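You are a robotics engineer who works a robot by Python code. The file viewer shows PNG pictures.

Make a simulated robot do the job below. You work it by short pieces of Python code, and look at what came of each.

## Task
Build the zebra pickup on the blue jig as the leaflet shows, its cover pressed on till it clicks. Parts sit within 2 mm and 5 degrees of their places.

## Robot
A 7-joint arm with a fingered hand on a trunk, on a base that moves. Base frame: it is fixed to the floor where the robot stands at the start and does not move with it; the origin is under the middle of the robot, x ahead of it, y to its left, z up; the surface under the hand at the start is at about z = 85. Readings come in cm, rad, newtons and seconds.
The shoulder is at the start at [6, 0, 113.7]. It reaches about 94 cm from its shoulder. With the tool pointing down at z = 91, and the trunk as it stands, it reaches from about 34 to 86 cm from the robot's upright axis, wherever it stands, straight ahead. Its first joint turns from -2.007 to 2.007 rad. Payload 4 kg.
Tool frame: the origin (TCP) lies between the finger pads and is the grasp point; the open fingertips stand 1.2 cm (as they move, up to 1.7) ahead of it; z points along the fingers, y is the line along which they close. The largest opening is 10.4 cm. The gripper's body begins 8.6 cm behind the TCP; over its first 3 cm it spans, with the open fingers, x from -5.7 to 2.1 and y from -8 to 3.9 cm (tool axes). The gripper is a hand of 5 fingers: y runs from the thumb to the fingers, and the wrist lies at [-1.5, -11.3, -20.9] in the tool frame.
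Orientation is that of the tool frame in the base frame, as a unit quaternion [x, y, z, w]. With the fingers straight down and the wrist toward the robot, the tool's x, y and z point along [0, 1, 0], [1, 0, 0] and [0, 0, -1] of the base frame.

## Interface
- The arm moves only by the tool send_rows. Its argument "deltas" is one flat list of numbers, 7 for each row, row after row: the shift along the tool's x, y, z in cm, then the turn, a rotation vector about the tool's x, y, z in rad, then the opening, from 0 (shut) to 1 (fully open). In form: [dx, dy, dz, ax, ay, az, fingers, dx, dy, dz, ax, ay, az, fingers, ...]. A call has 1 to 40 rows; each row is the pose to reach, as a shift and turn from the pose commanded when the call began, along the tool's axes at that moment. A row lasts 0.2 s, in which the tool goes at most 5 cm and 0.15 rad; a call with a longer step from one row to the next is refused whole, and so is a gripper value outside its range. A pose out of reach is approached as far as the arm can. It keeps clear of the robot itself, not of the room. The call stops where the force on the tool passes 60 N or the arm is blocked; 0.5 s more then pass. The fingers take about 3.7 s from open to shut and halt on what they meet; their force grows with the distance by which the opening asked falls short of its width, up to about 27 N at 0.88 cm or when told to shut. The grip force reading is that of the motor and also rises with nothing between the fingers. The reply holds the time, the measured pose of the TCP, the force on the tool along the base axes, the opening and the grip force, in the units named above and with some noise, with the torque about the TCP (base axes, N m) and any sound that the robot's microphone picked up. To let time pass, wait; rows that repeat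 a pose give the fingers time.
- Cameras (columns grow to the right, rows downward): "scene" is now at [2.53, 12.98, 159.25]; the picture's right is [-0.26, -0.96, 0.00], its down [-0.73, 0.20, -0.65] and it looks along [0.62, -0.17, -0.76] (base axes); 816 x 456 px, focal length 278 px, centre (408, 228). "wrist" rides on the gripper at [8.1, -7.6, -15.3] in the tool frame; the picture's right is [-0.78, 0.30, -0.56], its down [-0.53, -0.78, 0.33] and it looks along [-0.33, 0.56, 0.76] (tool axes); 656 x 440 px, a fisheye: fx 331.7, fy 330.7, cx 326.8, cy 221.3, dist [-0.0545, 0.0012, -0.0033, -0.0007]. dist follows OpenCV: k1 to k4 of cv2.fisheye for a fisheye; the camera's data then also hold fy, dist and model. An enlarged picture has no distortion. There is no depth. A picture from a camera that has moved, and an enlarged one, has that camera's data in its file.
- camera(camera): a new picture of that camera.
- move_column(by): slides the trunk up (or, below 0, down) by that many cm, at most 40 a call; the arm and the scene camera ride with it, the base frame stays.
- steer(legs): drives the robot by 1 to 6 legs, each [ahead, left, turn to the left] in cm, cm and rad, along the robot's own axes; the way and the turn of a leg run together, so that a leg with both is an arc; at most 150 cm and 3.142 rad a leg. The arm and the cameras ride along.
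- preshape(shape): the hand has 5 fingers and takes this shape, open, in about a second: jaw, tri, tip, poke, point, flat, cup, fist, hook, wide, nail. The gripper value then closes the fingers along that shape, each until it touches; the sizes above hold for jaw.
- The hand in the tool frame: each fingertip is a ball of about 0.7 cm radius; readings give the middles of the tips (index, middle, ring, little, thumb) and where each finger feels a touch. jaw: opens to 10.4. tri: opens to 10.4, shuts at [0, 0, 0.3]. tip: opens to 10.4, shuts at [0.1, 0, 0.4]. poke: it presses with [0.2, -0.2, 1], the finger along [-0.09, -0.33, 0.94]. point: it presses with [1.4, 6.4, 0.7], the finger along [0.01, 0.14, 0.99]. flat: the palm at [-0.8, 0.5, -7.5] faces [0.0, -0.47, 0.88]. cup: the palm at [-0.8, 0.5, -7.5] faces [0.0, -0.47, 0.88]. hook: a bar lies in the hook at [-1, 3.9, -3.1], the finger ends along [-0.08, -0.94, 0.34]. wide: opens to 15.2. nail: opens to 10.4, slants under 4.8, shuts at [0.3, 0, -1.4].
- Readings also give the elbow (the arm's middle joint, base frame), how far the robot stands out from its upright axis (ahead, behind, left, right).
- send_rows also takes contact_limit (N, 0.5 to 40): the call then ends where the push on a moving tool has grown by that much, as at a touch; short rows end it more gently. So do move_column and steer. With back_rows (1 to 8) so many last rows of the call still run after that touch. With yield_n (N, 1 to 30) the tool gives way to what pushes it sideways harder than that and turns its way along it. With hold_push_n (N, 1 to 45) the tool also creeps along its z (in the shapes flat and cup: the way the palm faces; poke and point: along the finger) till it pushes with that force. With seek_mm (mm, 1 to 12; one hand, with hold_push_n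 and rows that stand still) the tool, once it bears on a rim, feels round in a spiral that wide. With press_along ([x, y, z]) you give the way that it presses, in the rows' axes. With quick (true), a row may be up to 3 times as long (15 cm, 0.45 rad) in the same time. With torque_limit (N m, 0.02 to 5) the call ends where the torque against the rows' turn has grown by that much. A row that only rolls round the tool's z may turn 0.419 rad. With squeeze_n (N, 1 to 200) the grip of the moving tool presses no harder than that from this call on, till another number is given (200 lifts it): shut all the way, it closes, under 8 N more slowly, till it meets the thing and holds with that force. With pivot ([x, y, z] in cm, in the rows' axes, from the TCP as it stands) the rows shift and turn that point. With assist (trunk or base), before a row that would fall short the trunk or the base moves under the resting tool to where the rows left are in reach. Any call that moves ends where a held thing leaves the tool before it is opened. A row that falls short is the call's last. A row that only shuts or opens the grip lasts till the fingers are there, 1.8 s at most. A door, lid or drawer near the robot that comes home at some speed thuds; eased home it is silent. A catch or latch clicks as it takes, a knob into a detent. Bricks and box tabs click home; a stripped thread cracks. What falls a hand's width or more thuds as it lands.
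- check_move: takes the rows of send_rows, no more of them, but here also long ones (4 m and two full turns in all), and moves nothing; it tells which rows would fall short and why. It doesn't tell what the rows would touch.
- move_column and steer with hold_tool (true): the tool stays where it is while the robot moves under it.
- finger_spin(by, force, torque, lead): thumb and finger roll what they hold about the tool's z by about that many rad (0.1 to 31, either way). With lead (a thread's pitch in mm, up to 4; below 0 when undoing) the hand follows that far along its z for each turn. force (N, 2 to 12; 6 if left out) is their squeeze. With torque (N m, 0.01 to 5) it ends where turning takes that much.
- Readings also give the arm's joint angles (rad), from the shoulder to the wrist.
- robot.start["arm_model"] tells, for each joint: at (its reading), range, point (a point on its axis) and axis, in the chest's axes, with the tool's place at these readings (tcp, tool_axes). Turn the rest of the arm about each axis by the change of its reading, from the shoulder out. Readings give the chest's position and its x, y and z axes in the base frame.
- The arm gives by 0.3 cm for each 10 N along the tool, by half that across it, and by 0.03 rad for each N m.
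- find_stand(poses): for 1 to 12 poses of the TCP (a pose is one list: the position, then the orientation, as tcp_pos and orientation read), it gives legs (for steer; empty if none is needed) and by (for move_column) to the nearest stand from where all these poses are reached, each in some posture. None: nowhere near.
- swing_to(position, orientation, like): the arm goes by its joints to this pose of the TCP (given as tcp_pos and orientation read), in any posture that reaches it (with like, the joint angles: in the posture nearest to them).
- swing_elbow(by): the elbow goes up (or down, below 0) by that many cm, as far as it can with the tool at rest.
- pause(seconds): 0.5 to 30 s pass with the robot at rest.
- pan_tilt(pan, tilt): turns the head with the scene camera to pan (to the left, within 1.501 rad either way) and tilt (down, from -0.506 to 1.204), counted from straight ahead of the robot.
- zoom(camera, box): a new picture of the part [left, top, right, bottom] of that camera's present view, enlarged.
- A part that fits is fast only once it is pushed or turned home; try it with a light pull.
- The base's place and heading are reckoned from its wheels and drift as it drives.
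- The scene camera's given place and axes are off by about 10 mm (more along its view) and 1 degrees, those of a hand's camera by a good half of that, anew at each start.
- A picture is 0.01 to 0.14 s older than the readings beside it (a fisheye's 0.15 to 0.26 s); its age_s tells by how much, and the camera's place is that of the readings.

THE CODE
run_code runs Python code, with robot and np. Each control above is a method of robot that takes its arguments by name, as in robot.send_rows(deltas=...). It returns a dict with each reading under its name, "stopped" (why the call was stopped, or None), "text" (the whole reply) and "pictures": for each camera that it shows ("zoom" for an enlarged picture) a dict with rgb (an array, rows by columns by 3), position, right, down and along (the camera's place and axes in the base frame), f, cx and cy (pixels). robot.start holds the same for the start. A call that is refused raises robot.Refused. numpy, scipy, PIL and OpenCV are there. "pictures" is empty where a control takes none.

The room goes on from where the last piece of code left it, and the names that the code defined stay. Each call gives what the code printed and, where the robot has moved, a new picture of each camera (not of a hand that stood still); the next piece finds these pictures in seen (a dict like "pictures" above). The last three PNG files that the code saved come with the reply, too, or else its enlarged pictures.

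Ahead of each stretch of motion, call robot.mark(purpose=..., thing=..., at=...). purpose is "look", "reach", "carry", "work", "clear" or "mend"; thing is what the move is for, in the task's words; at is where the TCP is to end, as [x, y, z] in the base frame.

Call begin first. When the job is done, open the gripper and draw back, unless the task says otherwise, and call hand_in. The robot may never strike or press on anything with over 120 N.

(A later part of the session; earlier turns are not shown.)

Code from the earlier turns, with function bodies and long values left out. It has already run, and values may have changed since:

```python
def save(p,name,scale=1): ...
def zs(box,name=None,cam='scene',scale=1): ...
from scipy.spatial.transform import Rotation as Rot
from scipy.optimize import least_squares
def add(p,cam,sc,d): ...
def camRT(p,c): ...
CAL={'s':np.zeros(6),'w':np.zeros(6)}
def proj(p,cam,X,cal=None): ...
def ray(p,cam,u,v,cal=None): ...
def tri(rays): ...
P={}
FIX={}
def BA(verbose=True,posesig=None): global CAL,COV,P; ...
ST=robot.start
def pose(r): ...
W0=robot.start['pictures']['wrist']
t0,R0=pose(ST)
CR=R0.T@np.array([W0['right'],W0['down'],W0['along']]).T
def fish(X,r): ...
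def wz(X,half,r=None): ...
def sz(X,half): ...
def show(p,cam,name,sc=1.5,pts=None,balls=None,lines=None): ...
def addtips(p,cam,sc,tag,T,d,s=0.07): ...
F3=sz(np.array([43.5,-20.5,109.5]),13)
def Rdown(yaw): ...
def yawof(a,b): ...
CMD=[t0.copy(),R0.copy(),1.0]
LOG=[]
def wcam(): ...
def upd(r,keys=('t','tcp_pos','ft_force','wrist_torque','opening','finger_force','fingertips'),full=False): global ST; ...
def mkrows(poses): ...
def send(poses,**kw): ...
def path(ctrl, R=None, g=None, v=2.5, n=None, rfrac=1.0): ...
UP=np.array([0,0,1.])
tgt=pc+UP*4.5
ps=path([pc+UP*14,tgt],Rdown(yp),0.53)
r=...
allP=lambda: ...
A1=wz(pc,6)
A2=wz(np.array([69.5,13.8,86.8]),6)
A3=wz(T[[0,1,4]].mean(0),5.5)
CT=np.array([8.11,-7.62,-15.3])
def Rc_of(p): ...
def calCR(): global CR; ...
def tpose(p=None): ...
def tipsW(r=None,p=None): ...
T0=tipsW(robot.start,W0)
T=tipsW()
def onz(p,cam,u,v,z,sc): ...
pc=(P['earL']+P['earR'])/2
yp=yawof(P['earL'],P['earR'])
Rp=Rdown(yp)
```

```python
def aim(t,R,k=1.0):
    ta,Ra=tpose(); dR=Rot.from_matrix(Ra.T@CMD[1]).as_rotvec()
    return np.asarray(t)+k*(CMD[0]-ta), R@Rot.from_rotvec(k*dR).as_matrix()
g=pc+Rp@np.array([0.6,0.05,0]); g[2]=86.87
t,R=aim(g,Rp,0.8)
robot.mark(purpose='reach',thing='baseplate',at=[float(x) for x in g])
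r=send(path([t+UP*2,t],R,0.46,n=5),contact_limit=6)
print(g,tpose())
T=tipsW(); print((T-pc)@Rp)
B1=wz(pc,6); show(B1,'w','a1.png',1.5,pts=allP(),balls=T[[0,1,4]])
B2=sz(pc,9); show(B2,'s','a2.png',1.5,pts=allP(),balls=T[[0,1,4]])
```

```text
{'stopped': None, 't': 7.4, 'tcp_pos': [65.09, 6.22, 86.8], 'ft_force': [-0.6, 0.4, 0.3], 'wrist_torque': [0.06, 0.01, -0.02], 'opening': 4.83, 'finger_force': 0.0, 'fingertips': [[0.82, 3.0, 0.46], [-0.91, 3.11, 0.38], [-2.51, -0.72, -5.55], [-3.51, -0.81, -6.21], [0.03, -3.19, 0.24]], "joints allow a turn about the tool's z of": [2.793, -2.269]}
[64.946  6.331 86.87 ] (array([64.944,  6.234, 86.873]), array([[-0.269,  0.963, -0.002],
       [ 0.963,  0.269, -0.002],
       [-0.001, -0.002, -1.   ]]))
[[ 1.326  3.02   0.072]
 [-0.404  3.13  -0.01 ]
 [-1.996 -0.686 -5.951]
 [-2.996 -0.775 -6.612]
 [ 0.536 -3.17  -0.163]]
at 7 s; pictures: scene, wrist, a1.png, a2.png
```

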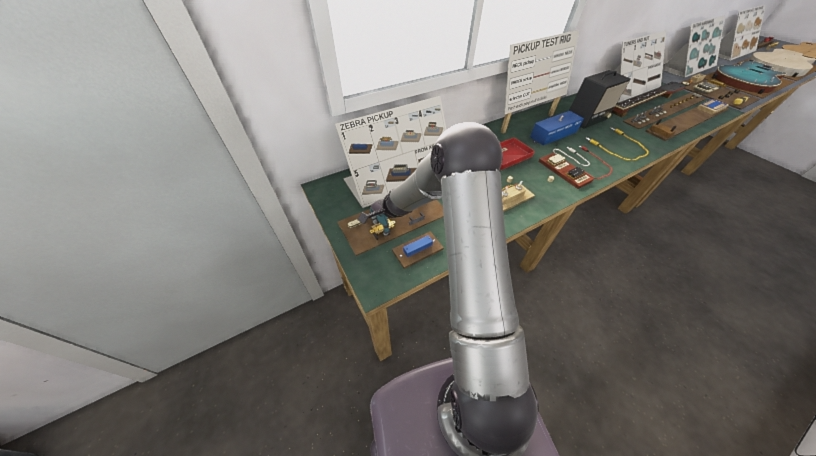

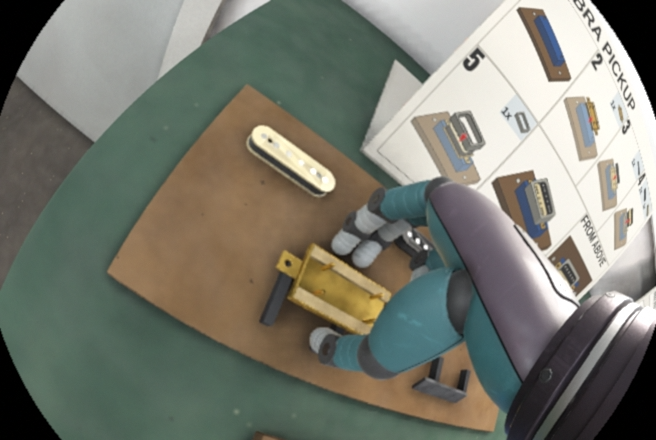

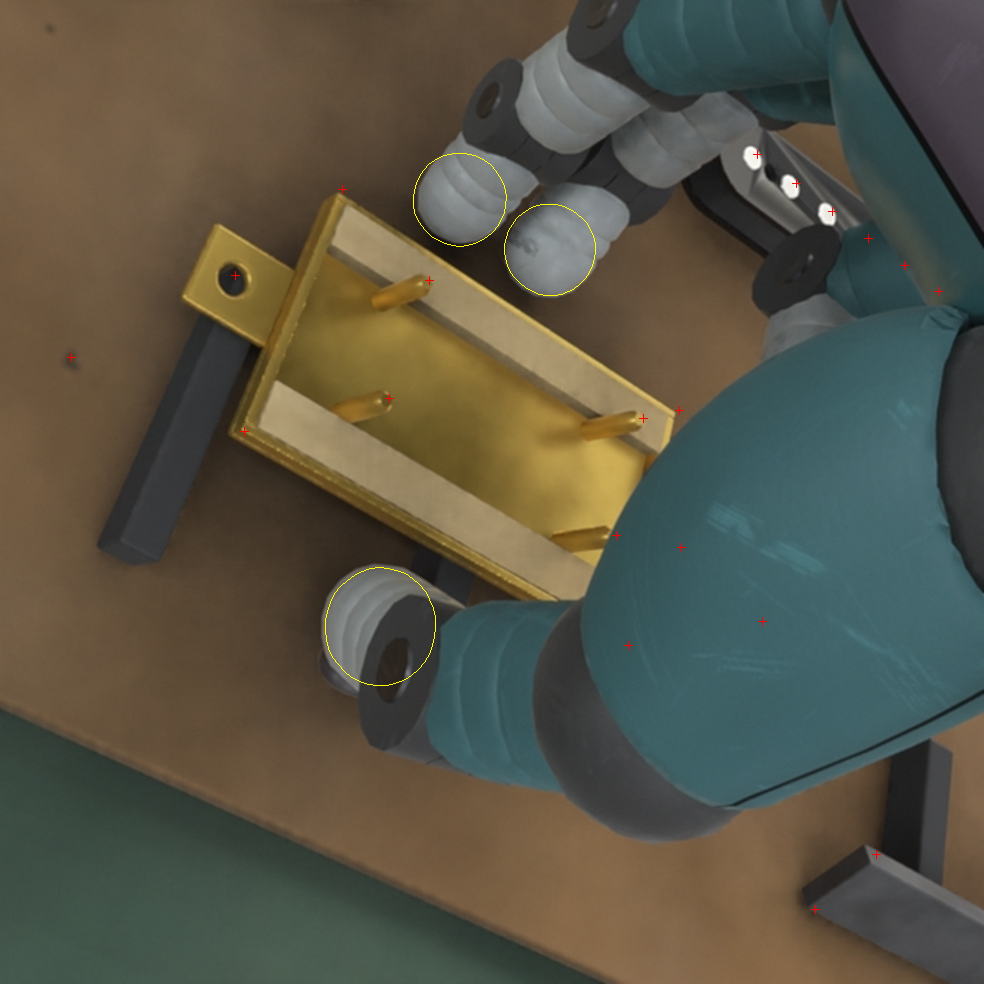

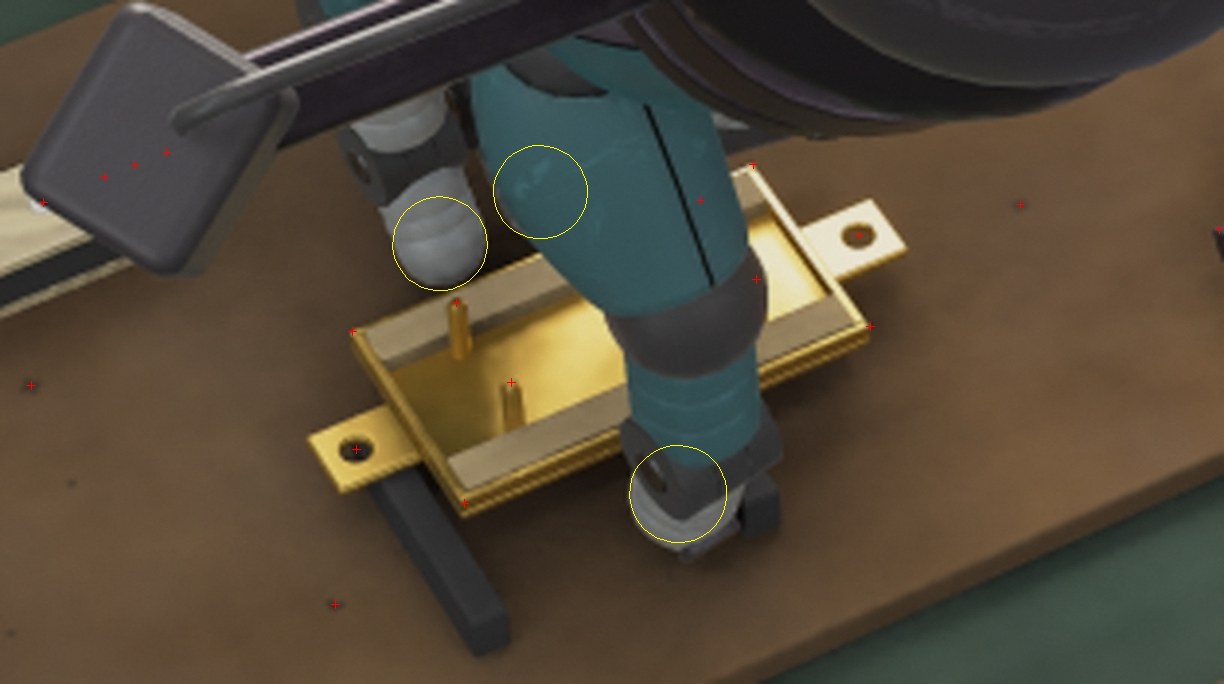

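```python
r=send([(CMD[0],CMD[1],0.25)],squeeze_n=9)
B3=wz(pc,6); show(B3,'w','a1.png',1.5,pts=allP(),balls=tipsW()[[0,1,4]])
B4=sz(pc,9); show(B4,'s','a2.png',1.5,pts=allP())
```

```text
{'stopped': None, 't': 9.0, 'tcp_pos': [65.07, 6.21, 86.79], 'ft_force': [0.7, -0.2, 0.0], 'mean force': [-0.05, 0.03, 0.07], 'wrist_torque': [0.06, 0.02, 0.0], 'opening': 3.31, 'finger_force': 9.1, 'fingertips': [[0.81, 2.34, 0.37], [-0.95, 2.2, 0.46], [-2.5, -0.62, -6.09], [-3.62, -0.84, -6.68], [-0.01, -2.48, 0.27]], 'touch': [[0.81, 1.8, 0.43], [-0.88, 1.73, 0.32], None, None, [0.0, -1.95, 0.3]], "joints allow a turn about the tool's z of": [2.793, -2.269]}
at 9 s; pictures: scene, wrist, a1.png, a2.png
```

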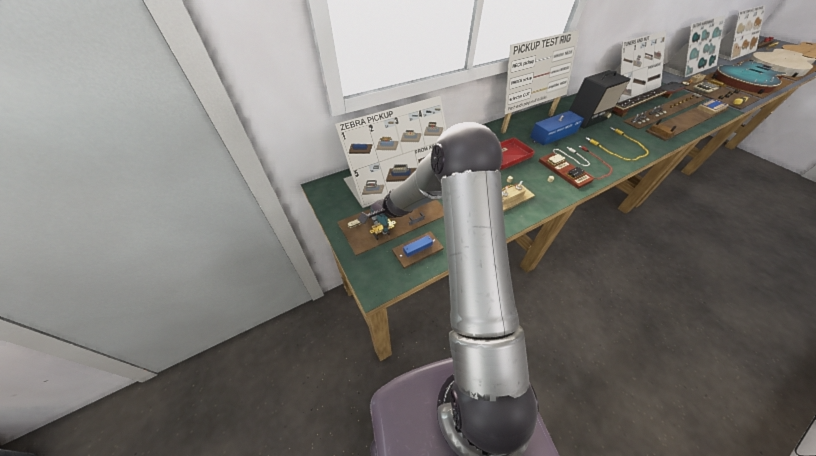

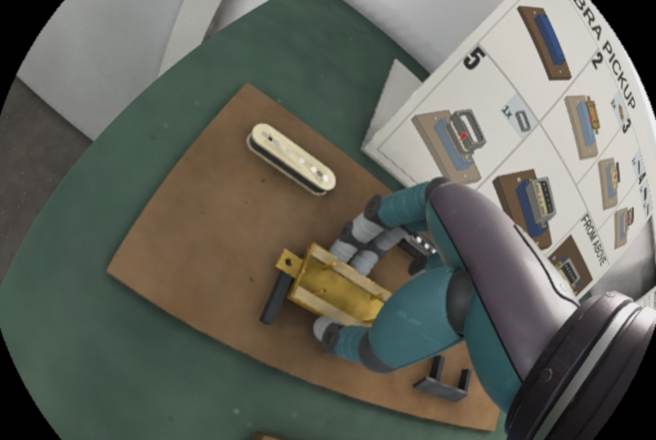

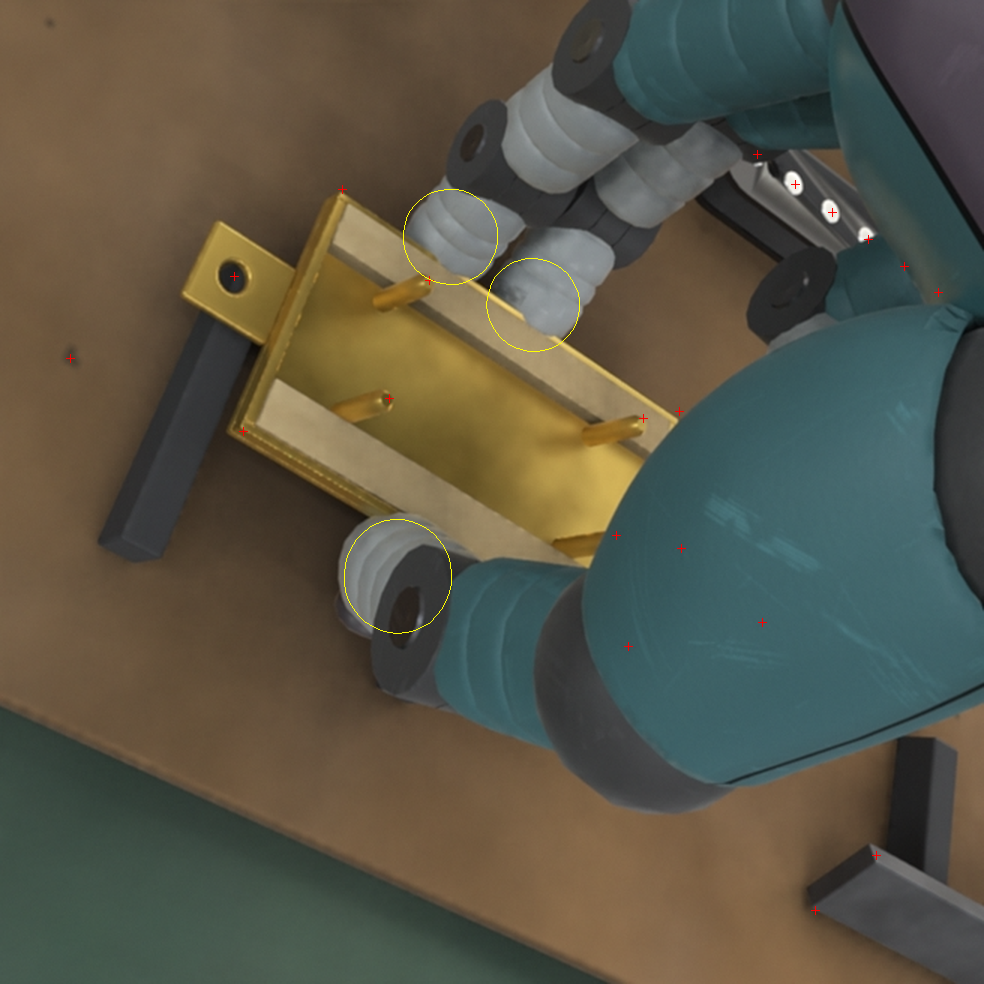

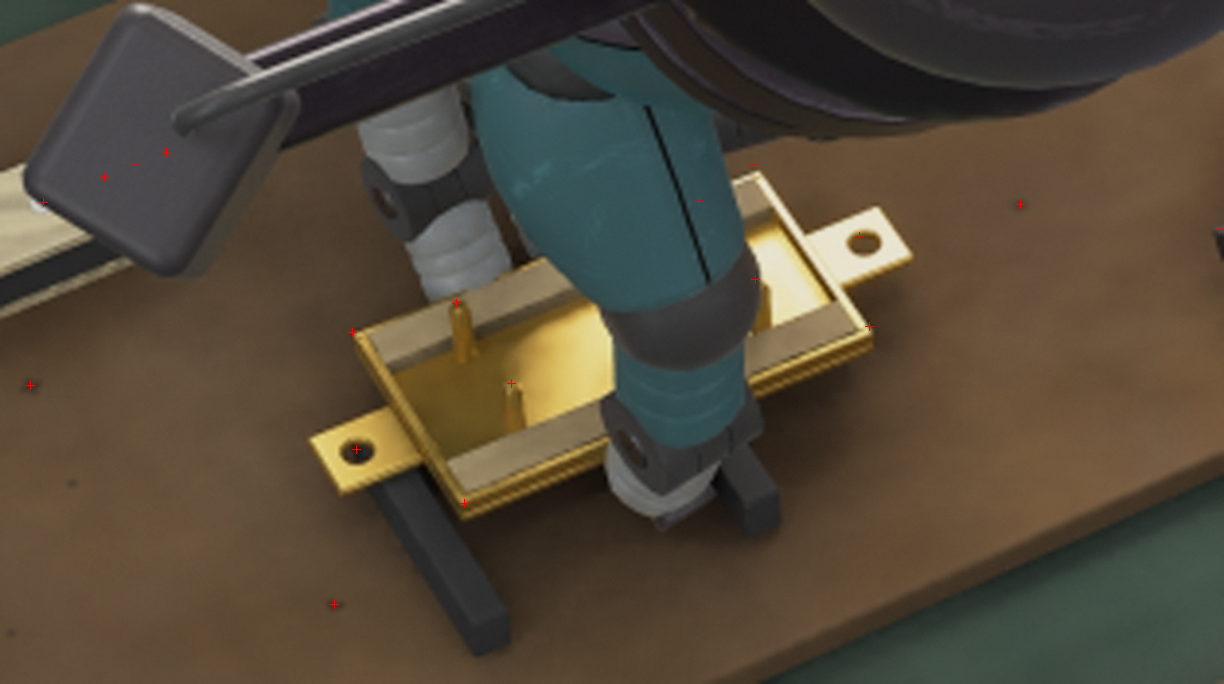

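```python
ta,Ra=tpose()
PLATE={n:(P[n]-pc)@Rp for n in ['earL','earR','rimFL','rimFR','rimNL','rimNR','pFL','pFR','pNL','pNR']}
inh=Ra.T@(pc-ta)
jc=(P['jpL']+P['jpR'])/2; yj=yawof(P['jpL'],P['jpR']); Rj=Rdown(yj); print(jc,np.degrees(yj),P['jFL'])
R=Rdown(yj+0.012); g=jc+UP*0.9-R@inh
t,R=aim(g,R,0.5)
robot.mark(purpose='carry',thing='baseplate',at=[float(x) for x in g-UP*1.5])
r=send(path([CMD[0]+UP*6,t+UP*3,t],R,v=1.8))
print(g,tpose())
jig=lambda:[P[n] for n in P if n[0]=='j' or n in('scL','scR','sp8','sp9','sp10','t2','t3')]
C1=wz(jc+Rj[:,0]*1.5,6); show(C1,'w','a1.png',1.8,pts=jig())
C2=sz(jc,9); show(C2,'s','a2.png',1.6,pts=jig())
```

```text
[53.518 -3.573 89.203] 15.562894396369384 [53.543  1.341 88.466]
{'stopped': None, 't': 11.5, 'tcp_pos': [53.44, -3.29, 90.36], 'ft_force': [0.3, 0.4, -0.2], 'wrist_torque': [0.03, 0.0, 0.0], 'opening': 3.31, 'finger_force': 9.0, 'fingertips': [[0.81, 2.34, 0.37], [-0.95, 2.2, 0.46], [-2.53, -0.53, -6.46], [-3.64, -0.46, -7.08], [-0.01, -2.48, 0.27]], 'touch': [[0.77, 1.78, 0.45], [-0.92, 1.76, 0.35], None, None, [-0.01, -2.0, 0.29]], "joints allow a turn about the tool's z of": [6.283, -3.316]}
[53.38  -3.094 90.488] (array([53.334, -3.209, 90.455]), array([[-0.277,  0.961, -0.001],
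       [ 0.961,  0.277, -0.002],
       [-0.002, -0.001, -1.   ]]))
at 11 s; pictures: scene, wrist, a1.png, a2.png
```

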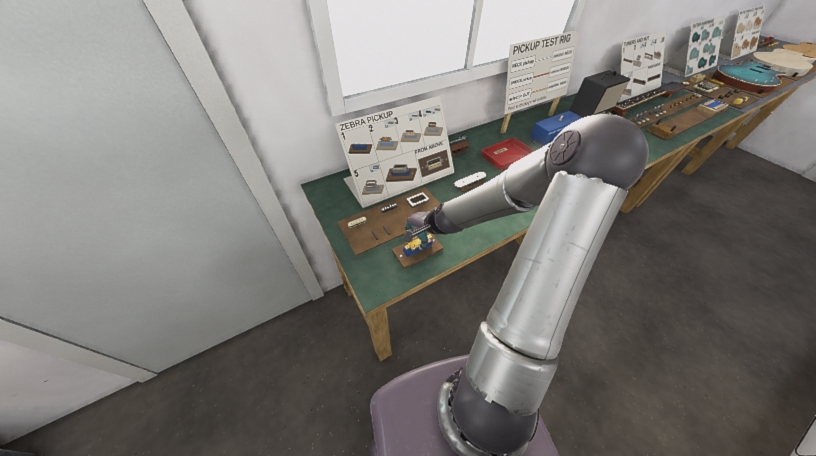

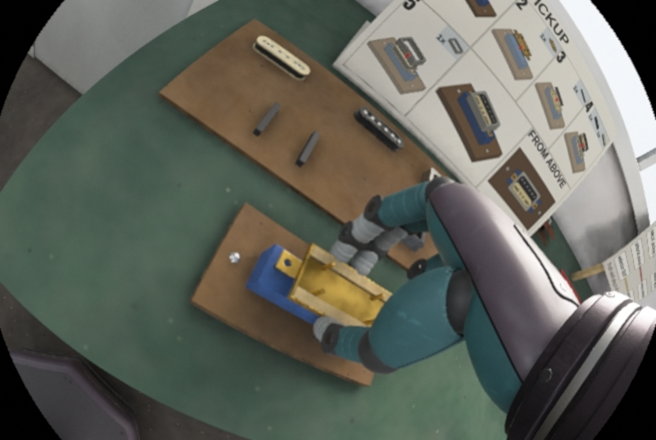

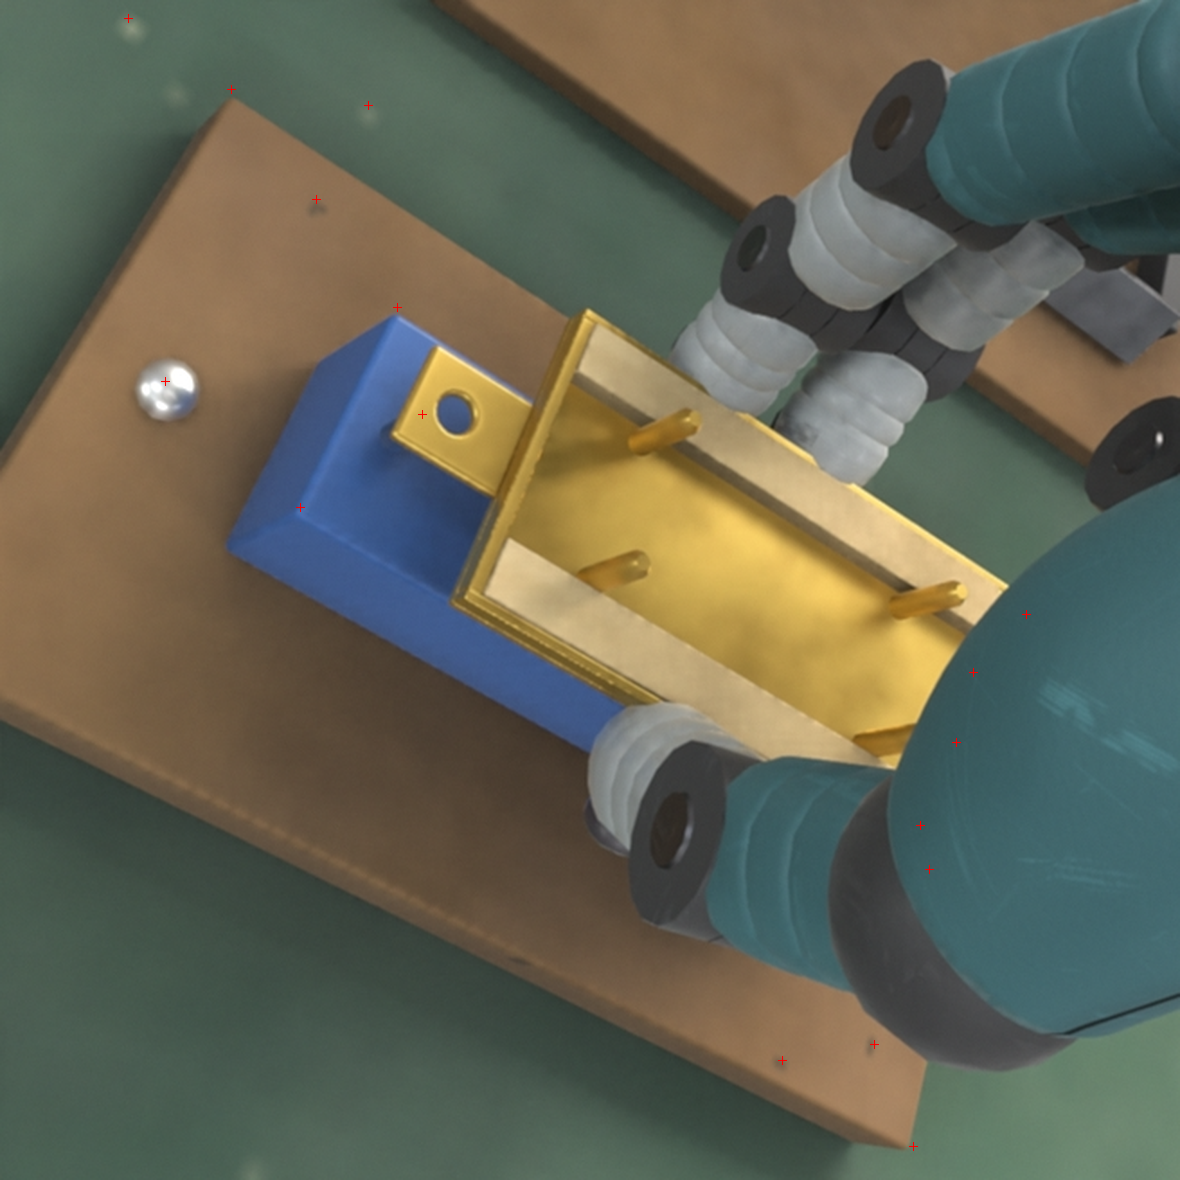

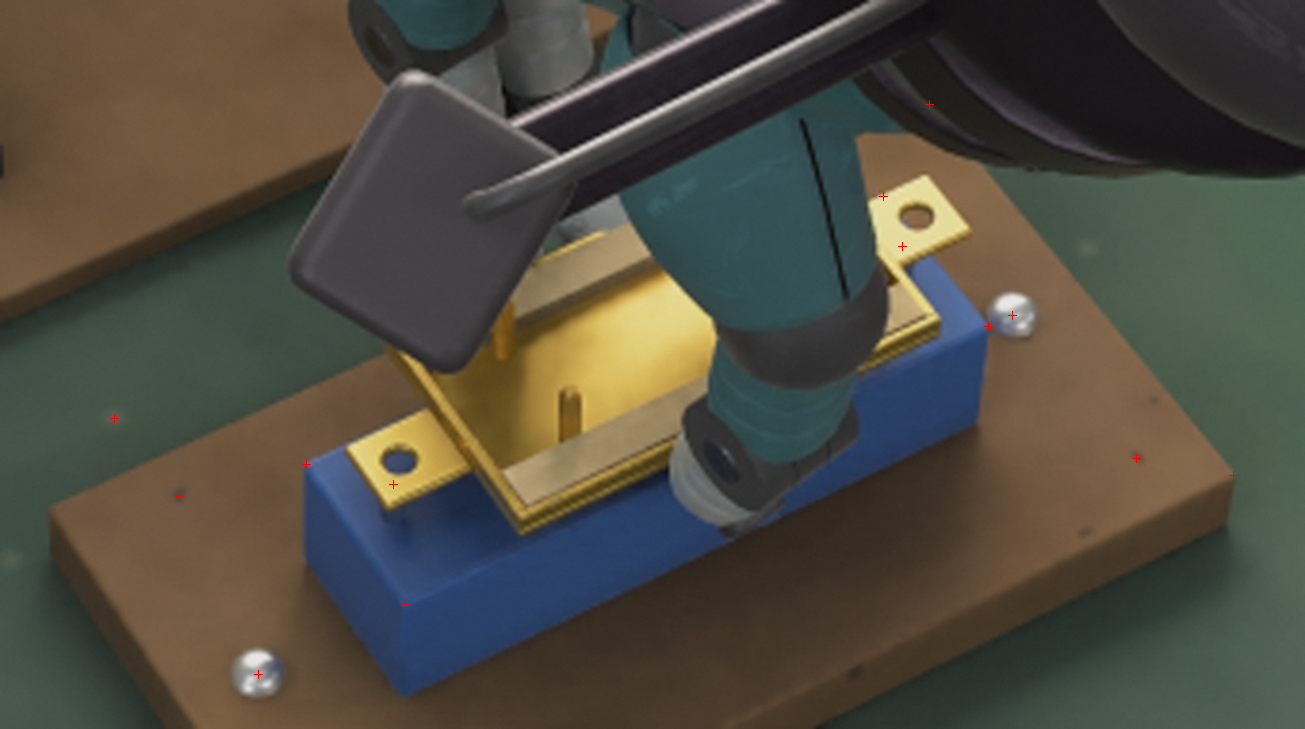

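```python
def reg(p,cam,sc,d,st=0.1,sr=0.003,PP=None):
    PP=PP or P
    X=np.array([PP[n] for n in d]); uv=(np.array(list(d.values()))+.5)/sc
    def mk(x):
        R=Rot.from_rotvec(x[3:]).as_matrix()@Rc_of(p); q=dict(p); q.update(position=p['position']+x[:3],right=R[:,0],down=R[:,1],along=R[:,2]); return q
    s=least_squares(lambda x:np.r_[(proj(mk(x),cam,X)-uv).ravel()/1.0,x[:3]/st,x[3:]/sr],np.zeros(6))
    print('reg',cam,s.x,'res',np.abs(s.fun[:-6]).max().round(1),np.std(s.fun[:-6]).round(2)); return mk(s.x)
def fitobj(model,views,t,R,st=0.5,sr=0.2):
    def f(x):
        Rx=R@Rot.from_rotvec(x[3:]).as_matrix(); r=[x[:3]/st,x[3:]/sr]
        for p,cam,sc,d in views:
            X=np.array([model[n] for n in d])@Rx.T+t+R@x[:3]; r.append((proj(p,cam,X)-(np.array(list(d.values()))+.5)/sc).ravel())
        return np.concatenate(r)
    s=least_squares(f,np.zeros(6)); sd=np.sqrt(np.diag(np.linalg.inv(s.jac.T@s.jac)))
    print('fit',s.x[:3],'deg',np.degrees(s.x[3:]),'sd',sd[:3],np.degrees(sd[3:]),'res',s.fun[6:].round(1))
    return t+R@s.x[:3],R@Rot.from_rotvec(s.x[3:]).as_matrix()
c1=reg(C1,'w',1.8,dict(t2=(131,28),t3=(369,115),jbFL=(232,97),sp8=(318,208),jFL=(397,315),jNL=(301,513),scL=(168,390),sp9=(873,1048),sp10=(781,1064),jbNR=(910,1149)))
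c2=reg(C2,'s',1.6,dict(t3=(114,418),sp8=(179,494),jFL=(306,464),jNL=(405,602),jNR=(989,325),scL=(258,673),scR=(1012,315),sp9=(1137,458),sp10=(1085,532),jbNR=(1235,475),jbFL=(50,510)))
to,Ro=fitobj(PLATE,[(c1,'w',1.8,dict(earL=(458,413),rimFL=(586,310),pFL=(692,421),pFR=(959,593),pNL=(642,563))),(c2,'s',1.6,dict(earL=(400,459),earR=(916,215),pNL=(568,392),rimNL=(523,516),rimNR=(940,318)))],jc,Rj)
for n,m in (('earL','jpL'),('earR','jpR')): print((to+Ro@PLATE[n]-P[m])@Rj)
```

```text
reg w [-0.039  0.051  0.143  0.001 -0.001  0.001] res 0.8 0.42
reg s [ 0.02  -0.012 -0.074 -0.    -0.     0.   ] res 0.8 0.48
fit [-0.069 -0.089 -0.777] deg [-0.589 -1.123  0.671] sd [0.03  0.036 0.059] [0.516 0.311 0.199] res [-2.1  0.3  0.9  0.7 -1.1  0.8 -3.   1.1 -2.5  0.6 -0.6 -3.4  0.5 -1.9  1.7 -3.7 -0.3  0.5 -0.1 -0.8]
[-0.063 -0.04  -0.701]
[-0.076 -0.138 -0.853]
at 11 s; pictures: none, as the robot has not moved
```

```python
def rr(p,cam,sc,uv): return ray(p,cam,(uv[0]+.5)/sc,(uv[1]+.5)/sc)
eL,e=tri([rr(c1,'w',1.8,(458,413)),rr(c2,'s',1.6,(400,459))]); print((eL-P['jpL'])@Rj,e)
eL=0.5*(eL+to+Ro@PLATE['earL'])
eR=onz(c2,'s',916,215,eL[2]+0.05,1.6); print((eL-P['jpL'])@Rj,(eR-P['jpR'])@Rj)
def correct(to,yo,tt,yt):
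    # shift and yaw the command so that an object at (to,yo) goes to (tt,yt)
    ta,Ra=tpose(); D=Rot.from_euler('z',yt-yo).as_matrix()
    return CMD[0]+(tt+D@(ta-to))-ta, D@CMD[1]
t,R=correct((eL+eR)/2,yawof(eL,eR),jc+UP*0.15,yj)
print(t-CMD[0])
r=send(path([t+UP*0.3,t],R,n=3),contact_limit=3)
print(tpose())
C1=wz(jc+Rj[:,0]*3,4.5); show(C1,'w','a1.png',1.8)
C2=sz(jc,8); show(C2,'s','a2.png',1.6)
```

```text
[-0.35   0.369  0.09 ] 0.023031201631205155
[-0.206  0.165 -0.306] [-0.285  0.136 -0.353]
[-0.212  0.195 -0.179]
{'stopped': None, 't': 12.5, 'tcp_pos': [53.07, -2.96, 90.18], 'ft_force': [-0.2, -1.0, -0.2], 'wrist_torque': [0.02, -0.01, -0.01], 'opening': 3.08, 'finger_force': 8.8, 'fingertips': [[0.92, 2.23, 0.41], [-0.79, 2.29, 0.43], [-2.51, -0.46, -6.63], [-3.64, -0.46, -7.08], [-0.01, -2.48, 0.27]], 'touch': [[0.95, 1.7, 0.41], [-0.78, 1.83, 0.4], None, None, [0.05, -2.03, 0.27]], "joints allow a turn about the tool's z of": [6.283, -3.316]}
(array([53.053, -3.009, 90.387]), array([[-0.285,  0.958, -0.002],
       [ 0.958,  0.285, -0.003],
       [-0.003, -0.003, -1.   ]]))
at 12 s; pictures: scene, wrist, a1.png, a2.png
```

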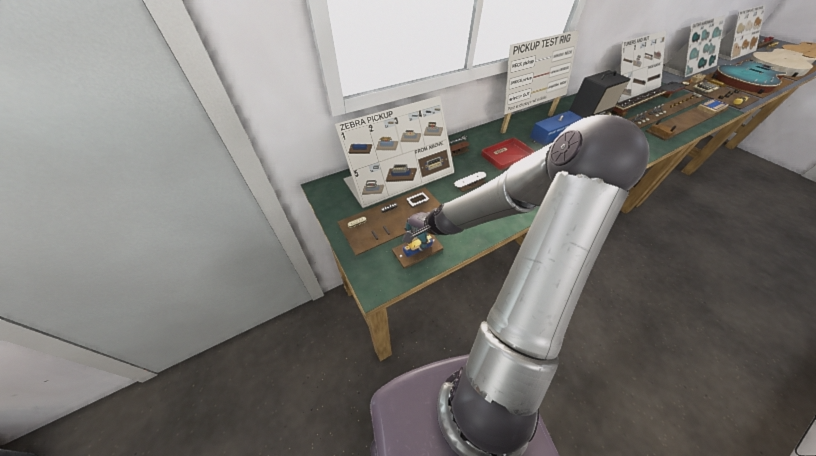

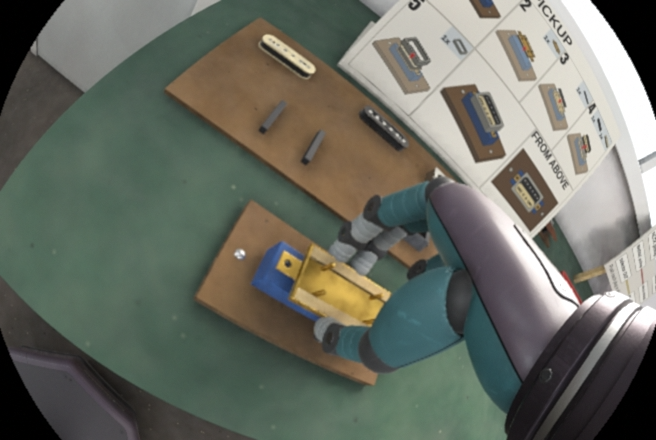

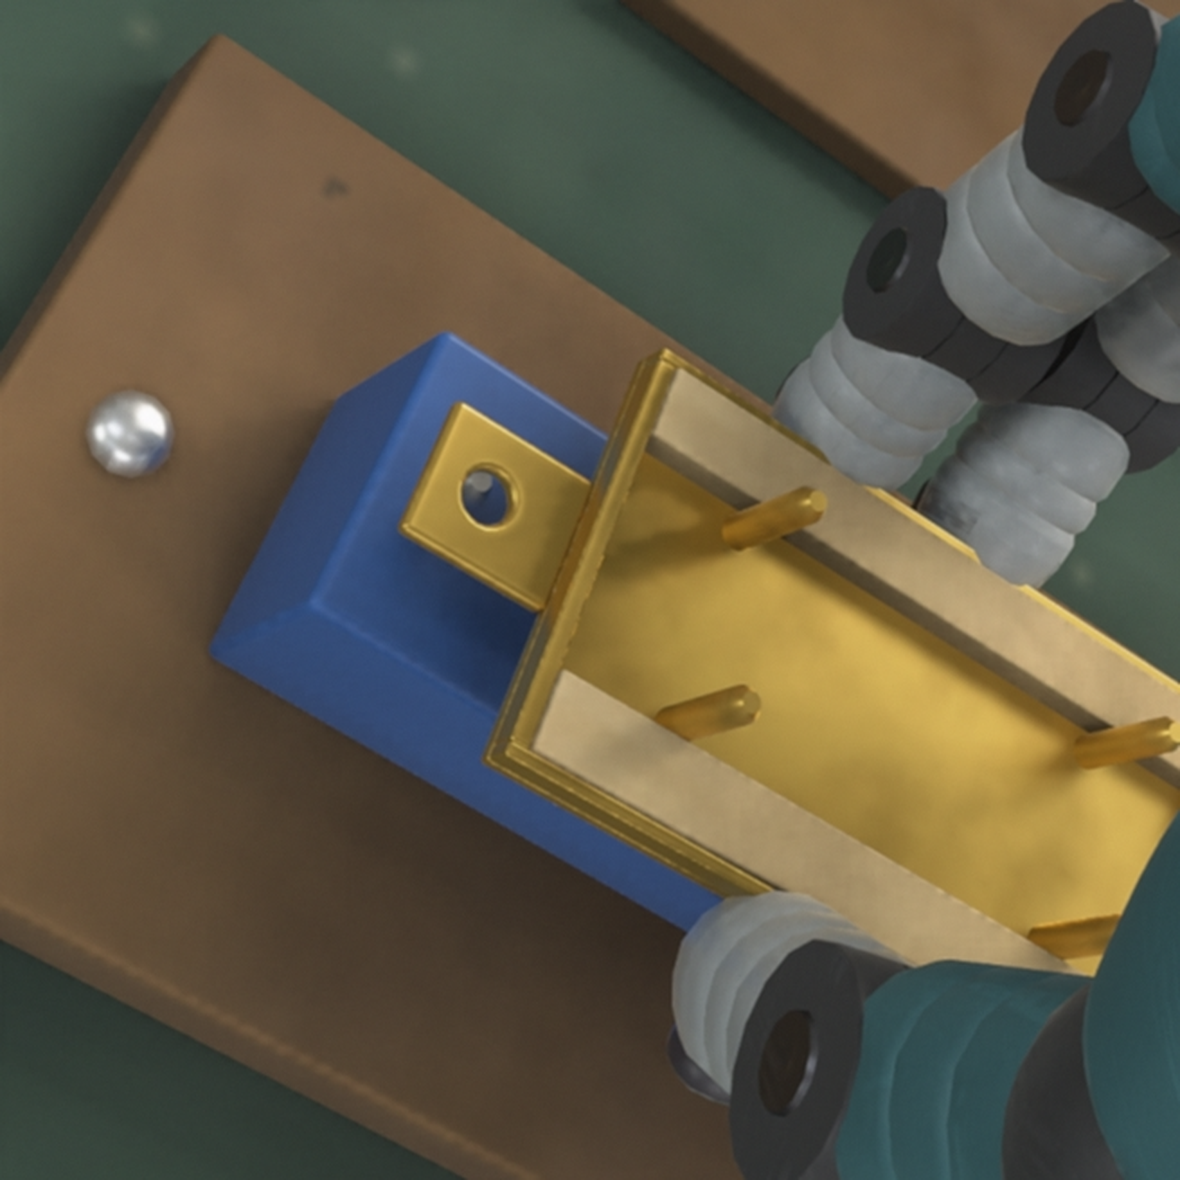

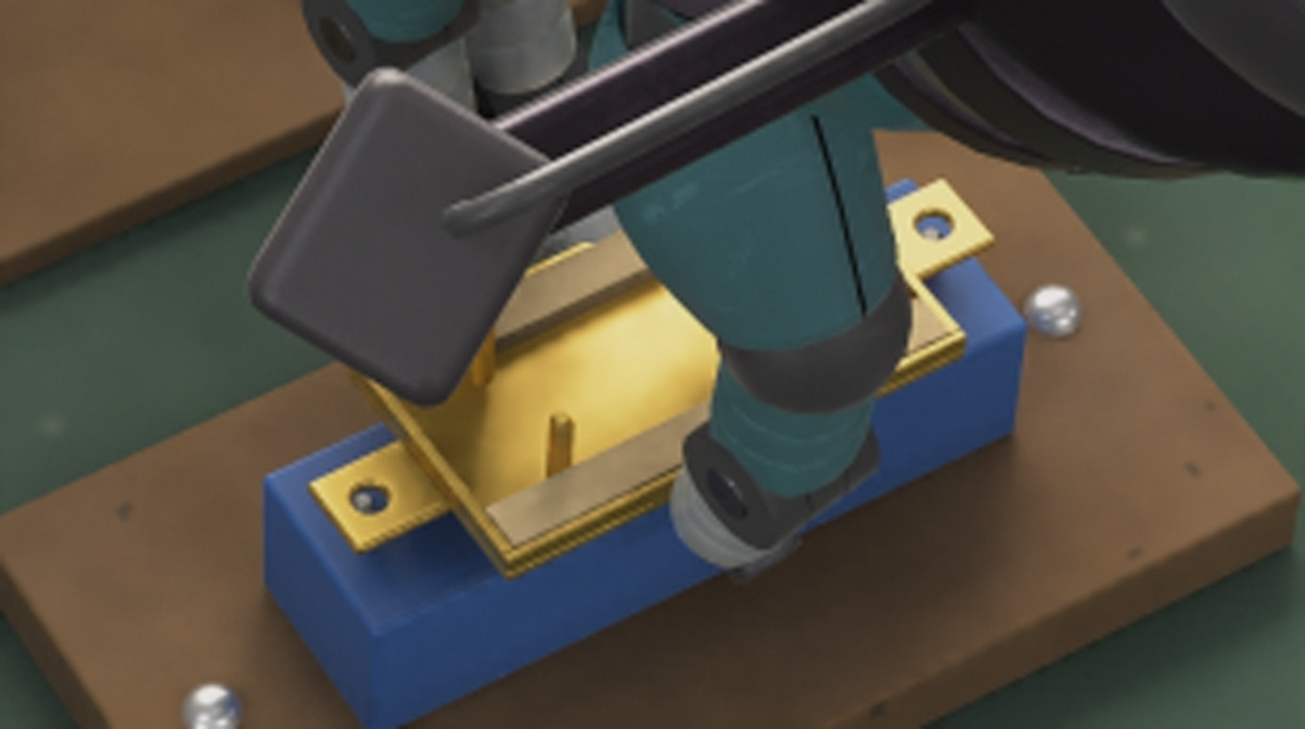

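```python
def tocam(p,X):
    R,t=camRT(p,CAL['w']); return (np.asarray(X)-t)@R
def fromcam(p,q):
    R,t=camRT(p,CAL['w']); return np.asarray(q)@R.T+t
b3=reg(B3,'w',1.5,dict(sp2=(70,357),b2=(794,182),b3=(831,210),b4=(866,236),mNL=(815,909),mFL=(876,854)))
d0=np.linalg.norm(tocam(B3,onz(B3,'w',234,277,pc[2],1.5))); d1=np.linalg.norm(tocam(b3,onz(b3,'w',234,277,pc[2],1.5))); print(d0,d1)
c1=reg(C1,'w',1.8,dict(t3=(403,61),jbFL=(221,34),sp8=(336,187),jFL=(447,333),jNL=(314,604),scL=(130,433)))
c2=reg(C2,'s',1.6,dict(t3=(51,424),sp8=(124,511),jFL=(266,478),jNL=(377,633),jNR=(1027,322),scL=(212,709),scR=(1053,310),sp9=(1192,469),sp10=(1134,553)))
C3=wz(jc,10); show(C3,'w','a1.png',1.8,pts=jig())
for d in (d0,d1):
    o,u=rr(c1,'w',1.8,(490,496)); eL=o+u*d; print((eL-P['jpL'])@Rj,(onz(c2,'s',369,498,eL[2],1.6)-P['jpL'])@Rj,(onz(c2,'s',934,225,eL[2],1.6)-P['jpR'])@Rj)
print(proj(c1,'w',P['jpL'])*1.8,proj(c2,'s',P['jpL'])*1.6,proj(c2,'s',P['jpR'])*1.6)
```

```text
reg w [-0.008 -0.014 -0.024 -0.    -0.001 -0.002] res 0.9 0.39
18.493269562447086 18.477234761929484
reg w [-0.011 -0.018  0.031 -0.     0.     0.001] res 1.2 0.54
reg s [ 0.031  0.005 -0.008 -0.     0.    -0.   ] res 1.0 0.46
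[ 0.152 -0.465 -0.8  ] [ 0.225 -0.521 -0.8  ] [ 0.289 -0.414 -0.797]
[ 0.157 -0.472 -0.814] [ 0.231 -0.529 -0.814] [ 0.296 -0.422 -0.811]
[482.302 479.886] [363.341 499.447] [931.273 233.086]
at 12 s; pictures: a1.png
```

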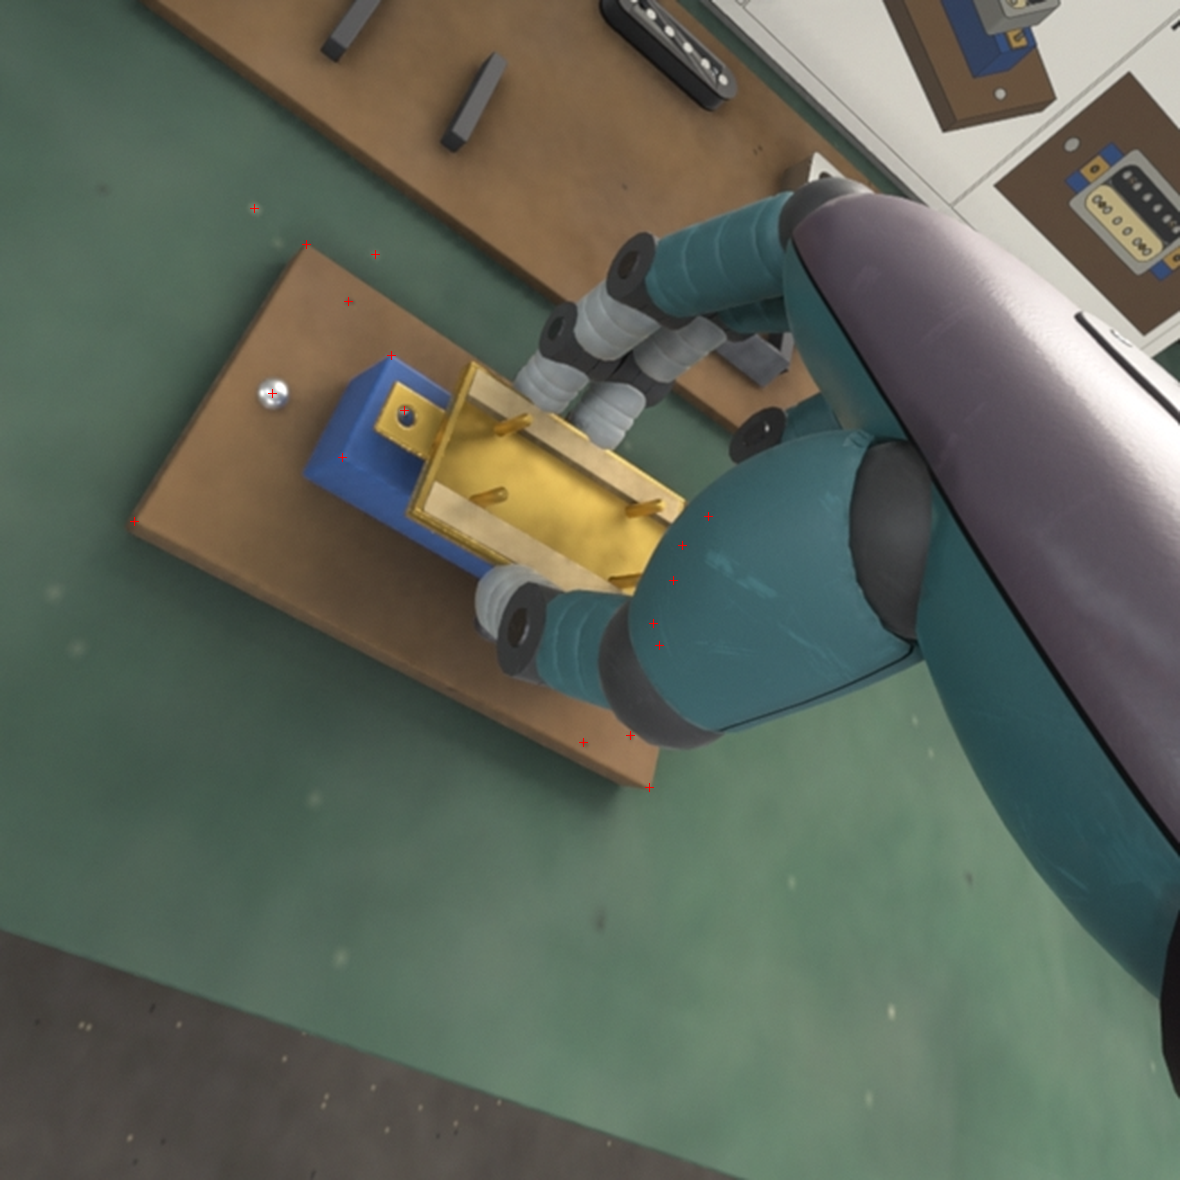

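```python
to=jc+Rj@np.array([0.2,-0.44,-0.78])
t,R=correct(to,yj+0.011,jc+UP*0.0,yj)
r=send(path([t+UP*0.5,t],R,n=4),contact_limit=3)
print(tpose())
C1=wz(jc+Rj[:,0]*3,4.5); show(C1,'w','a1.png',1.8)
C2=sz(jc,8); show(C2,'s','a2.png',1.6)
```

```text
{'stopped': None, 't': 14.3, 'tcp_pos': [53.69, -3.09, 89.45], 'ft_force': [-1.8, -0.1, -0.1], 'wrist_torque': [0.01, -0.02, 0.04], 'opening': 2.99, 'finger_force': 9.3, 'fingertips': [[0.92, 2.23, 0.41], [-0.9, 2.15, 0.4], [-2.51, -0.46, -6.63], [-3.64, -0.46, -7.08], [-0.01, -2.48, 0.27]], 'touch': [[0.85, 1.77, 0.38], [-0.82, 1.71, 0.39], None, None, [0.07, -1.98, 0.32]], "joints allow a turn about the tool's z of": [6.283, -3.316]}
(array([53.603, -3.107, 89.445]), array([[-0.278,  0.961, -0.003],
       [ 0.961,  0.278, -0.003],
       [-0.002, -0.004, -1.   ]]))
at 14 s; pictures: scene, wrist, a1.png, a2.png
```

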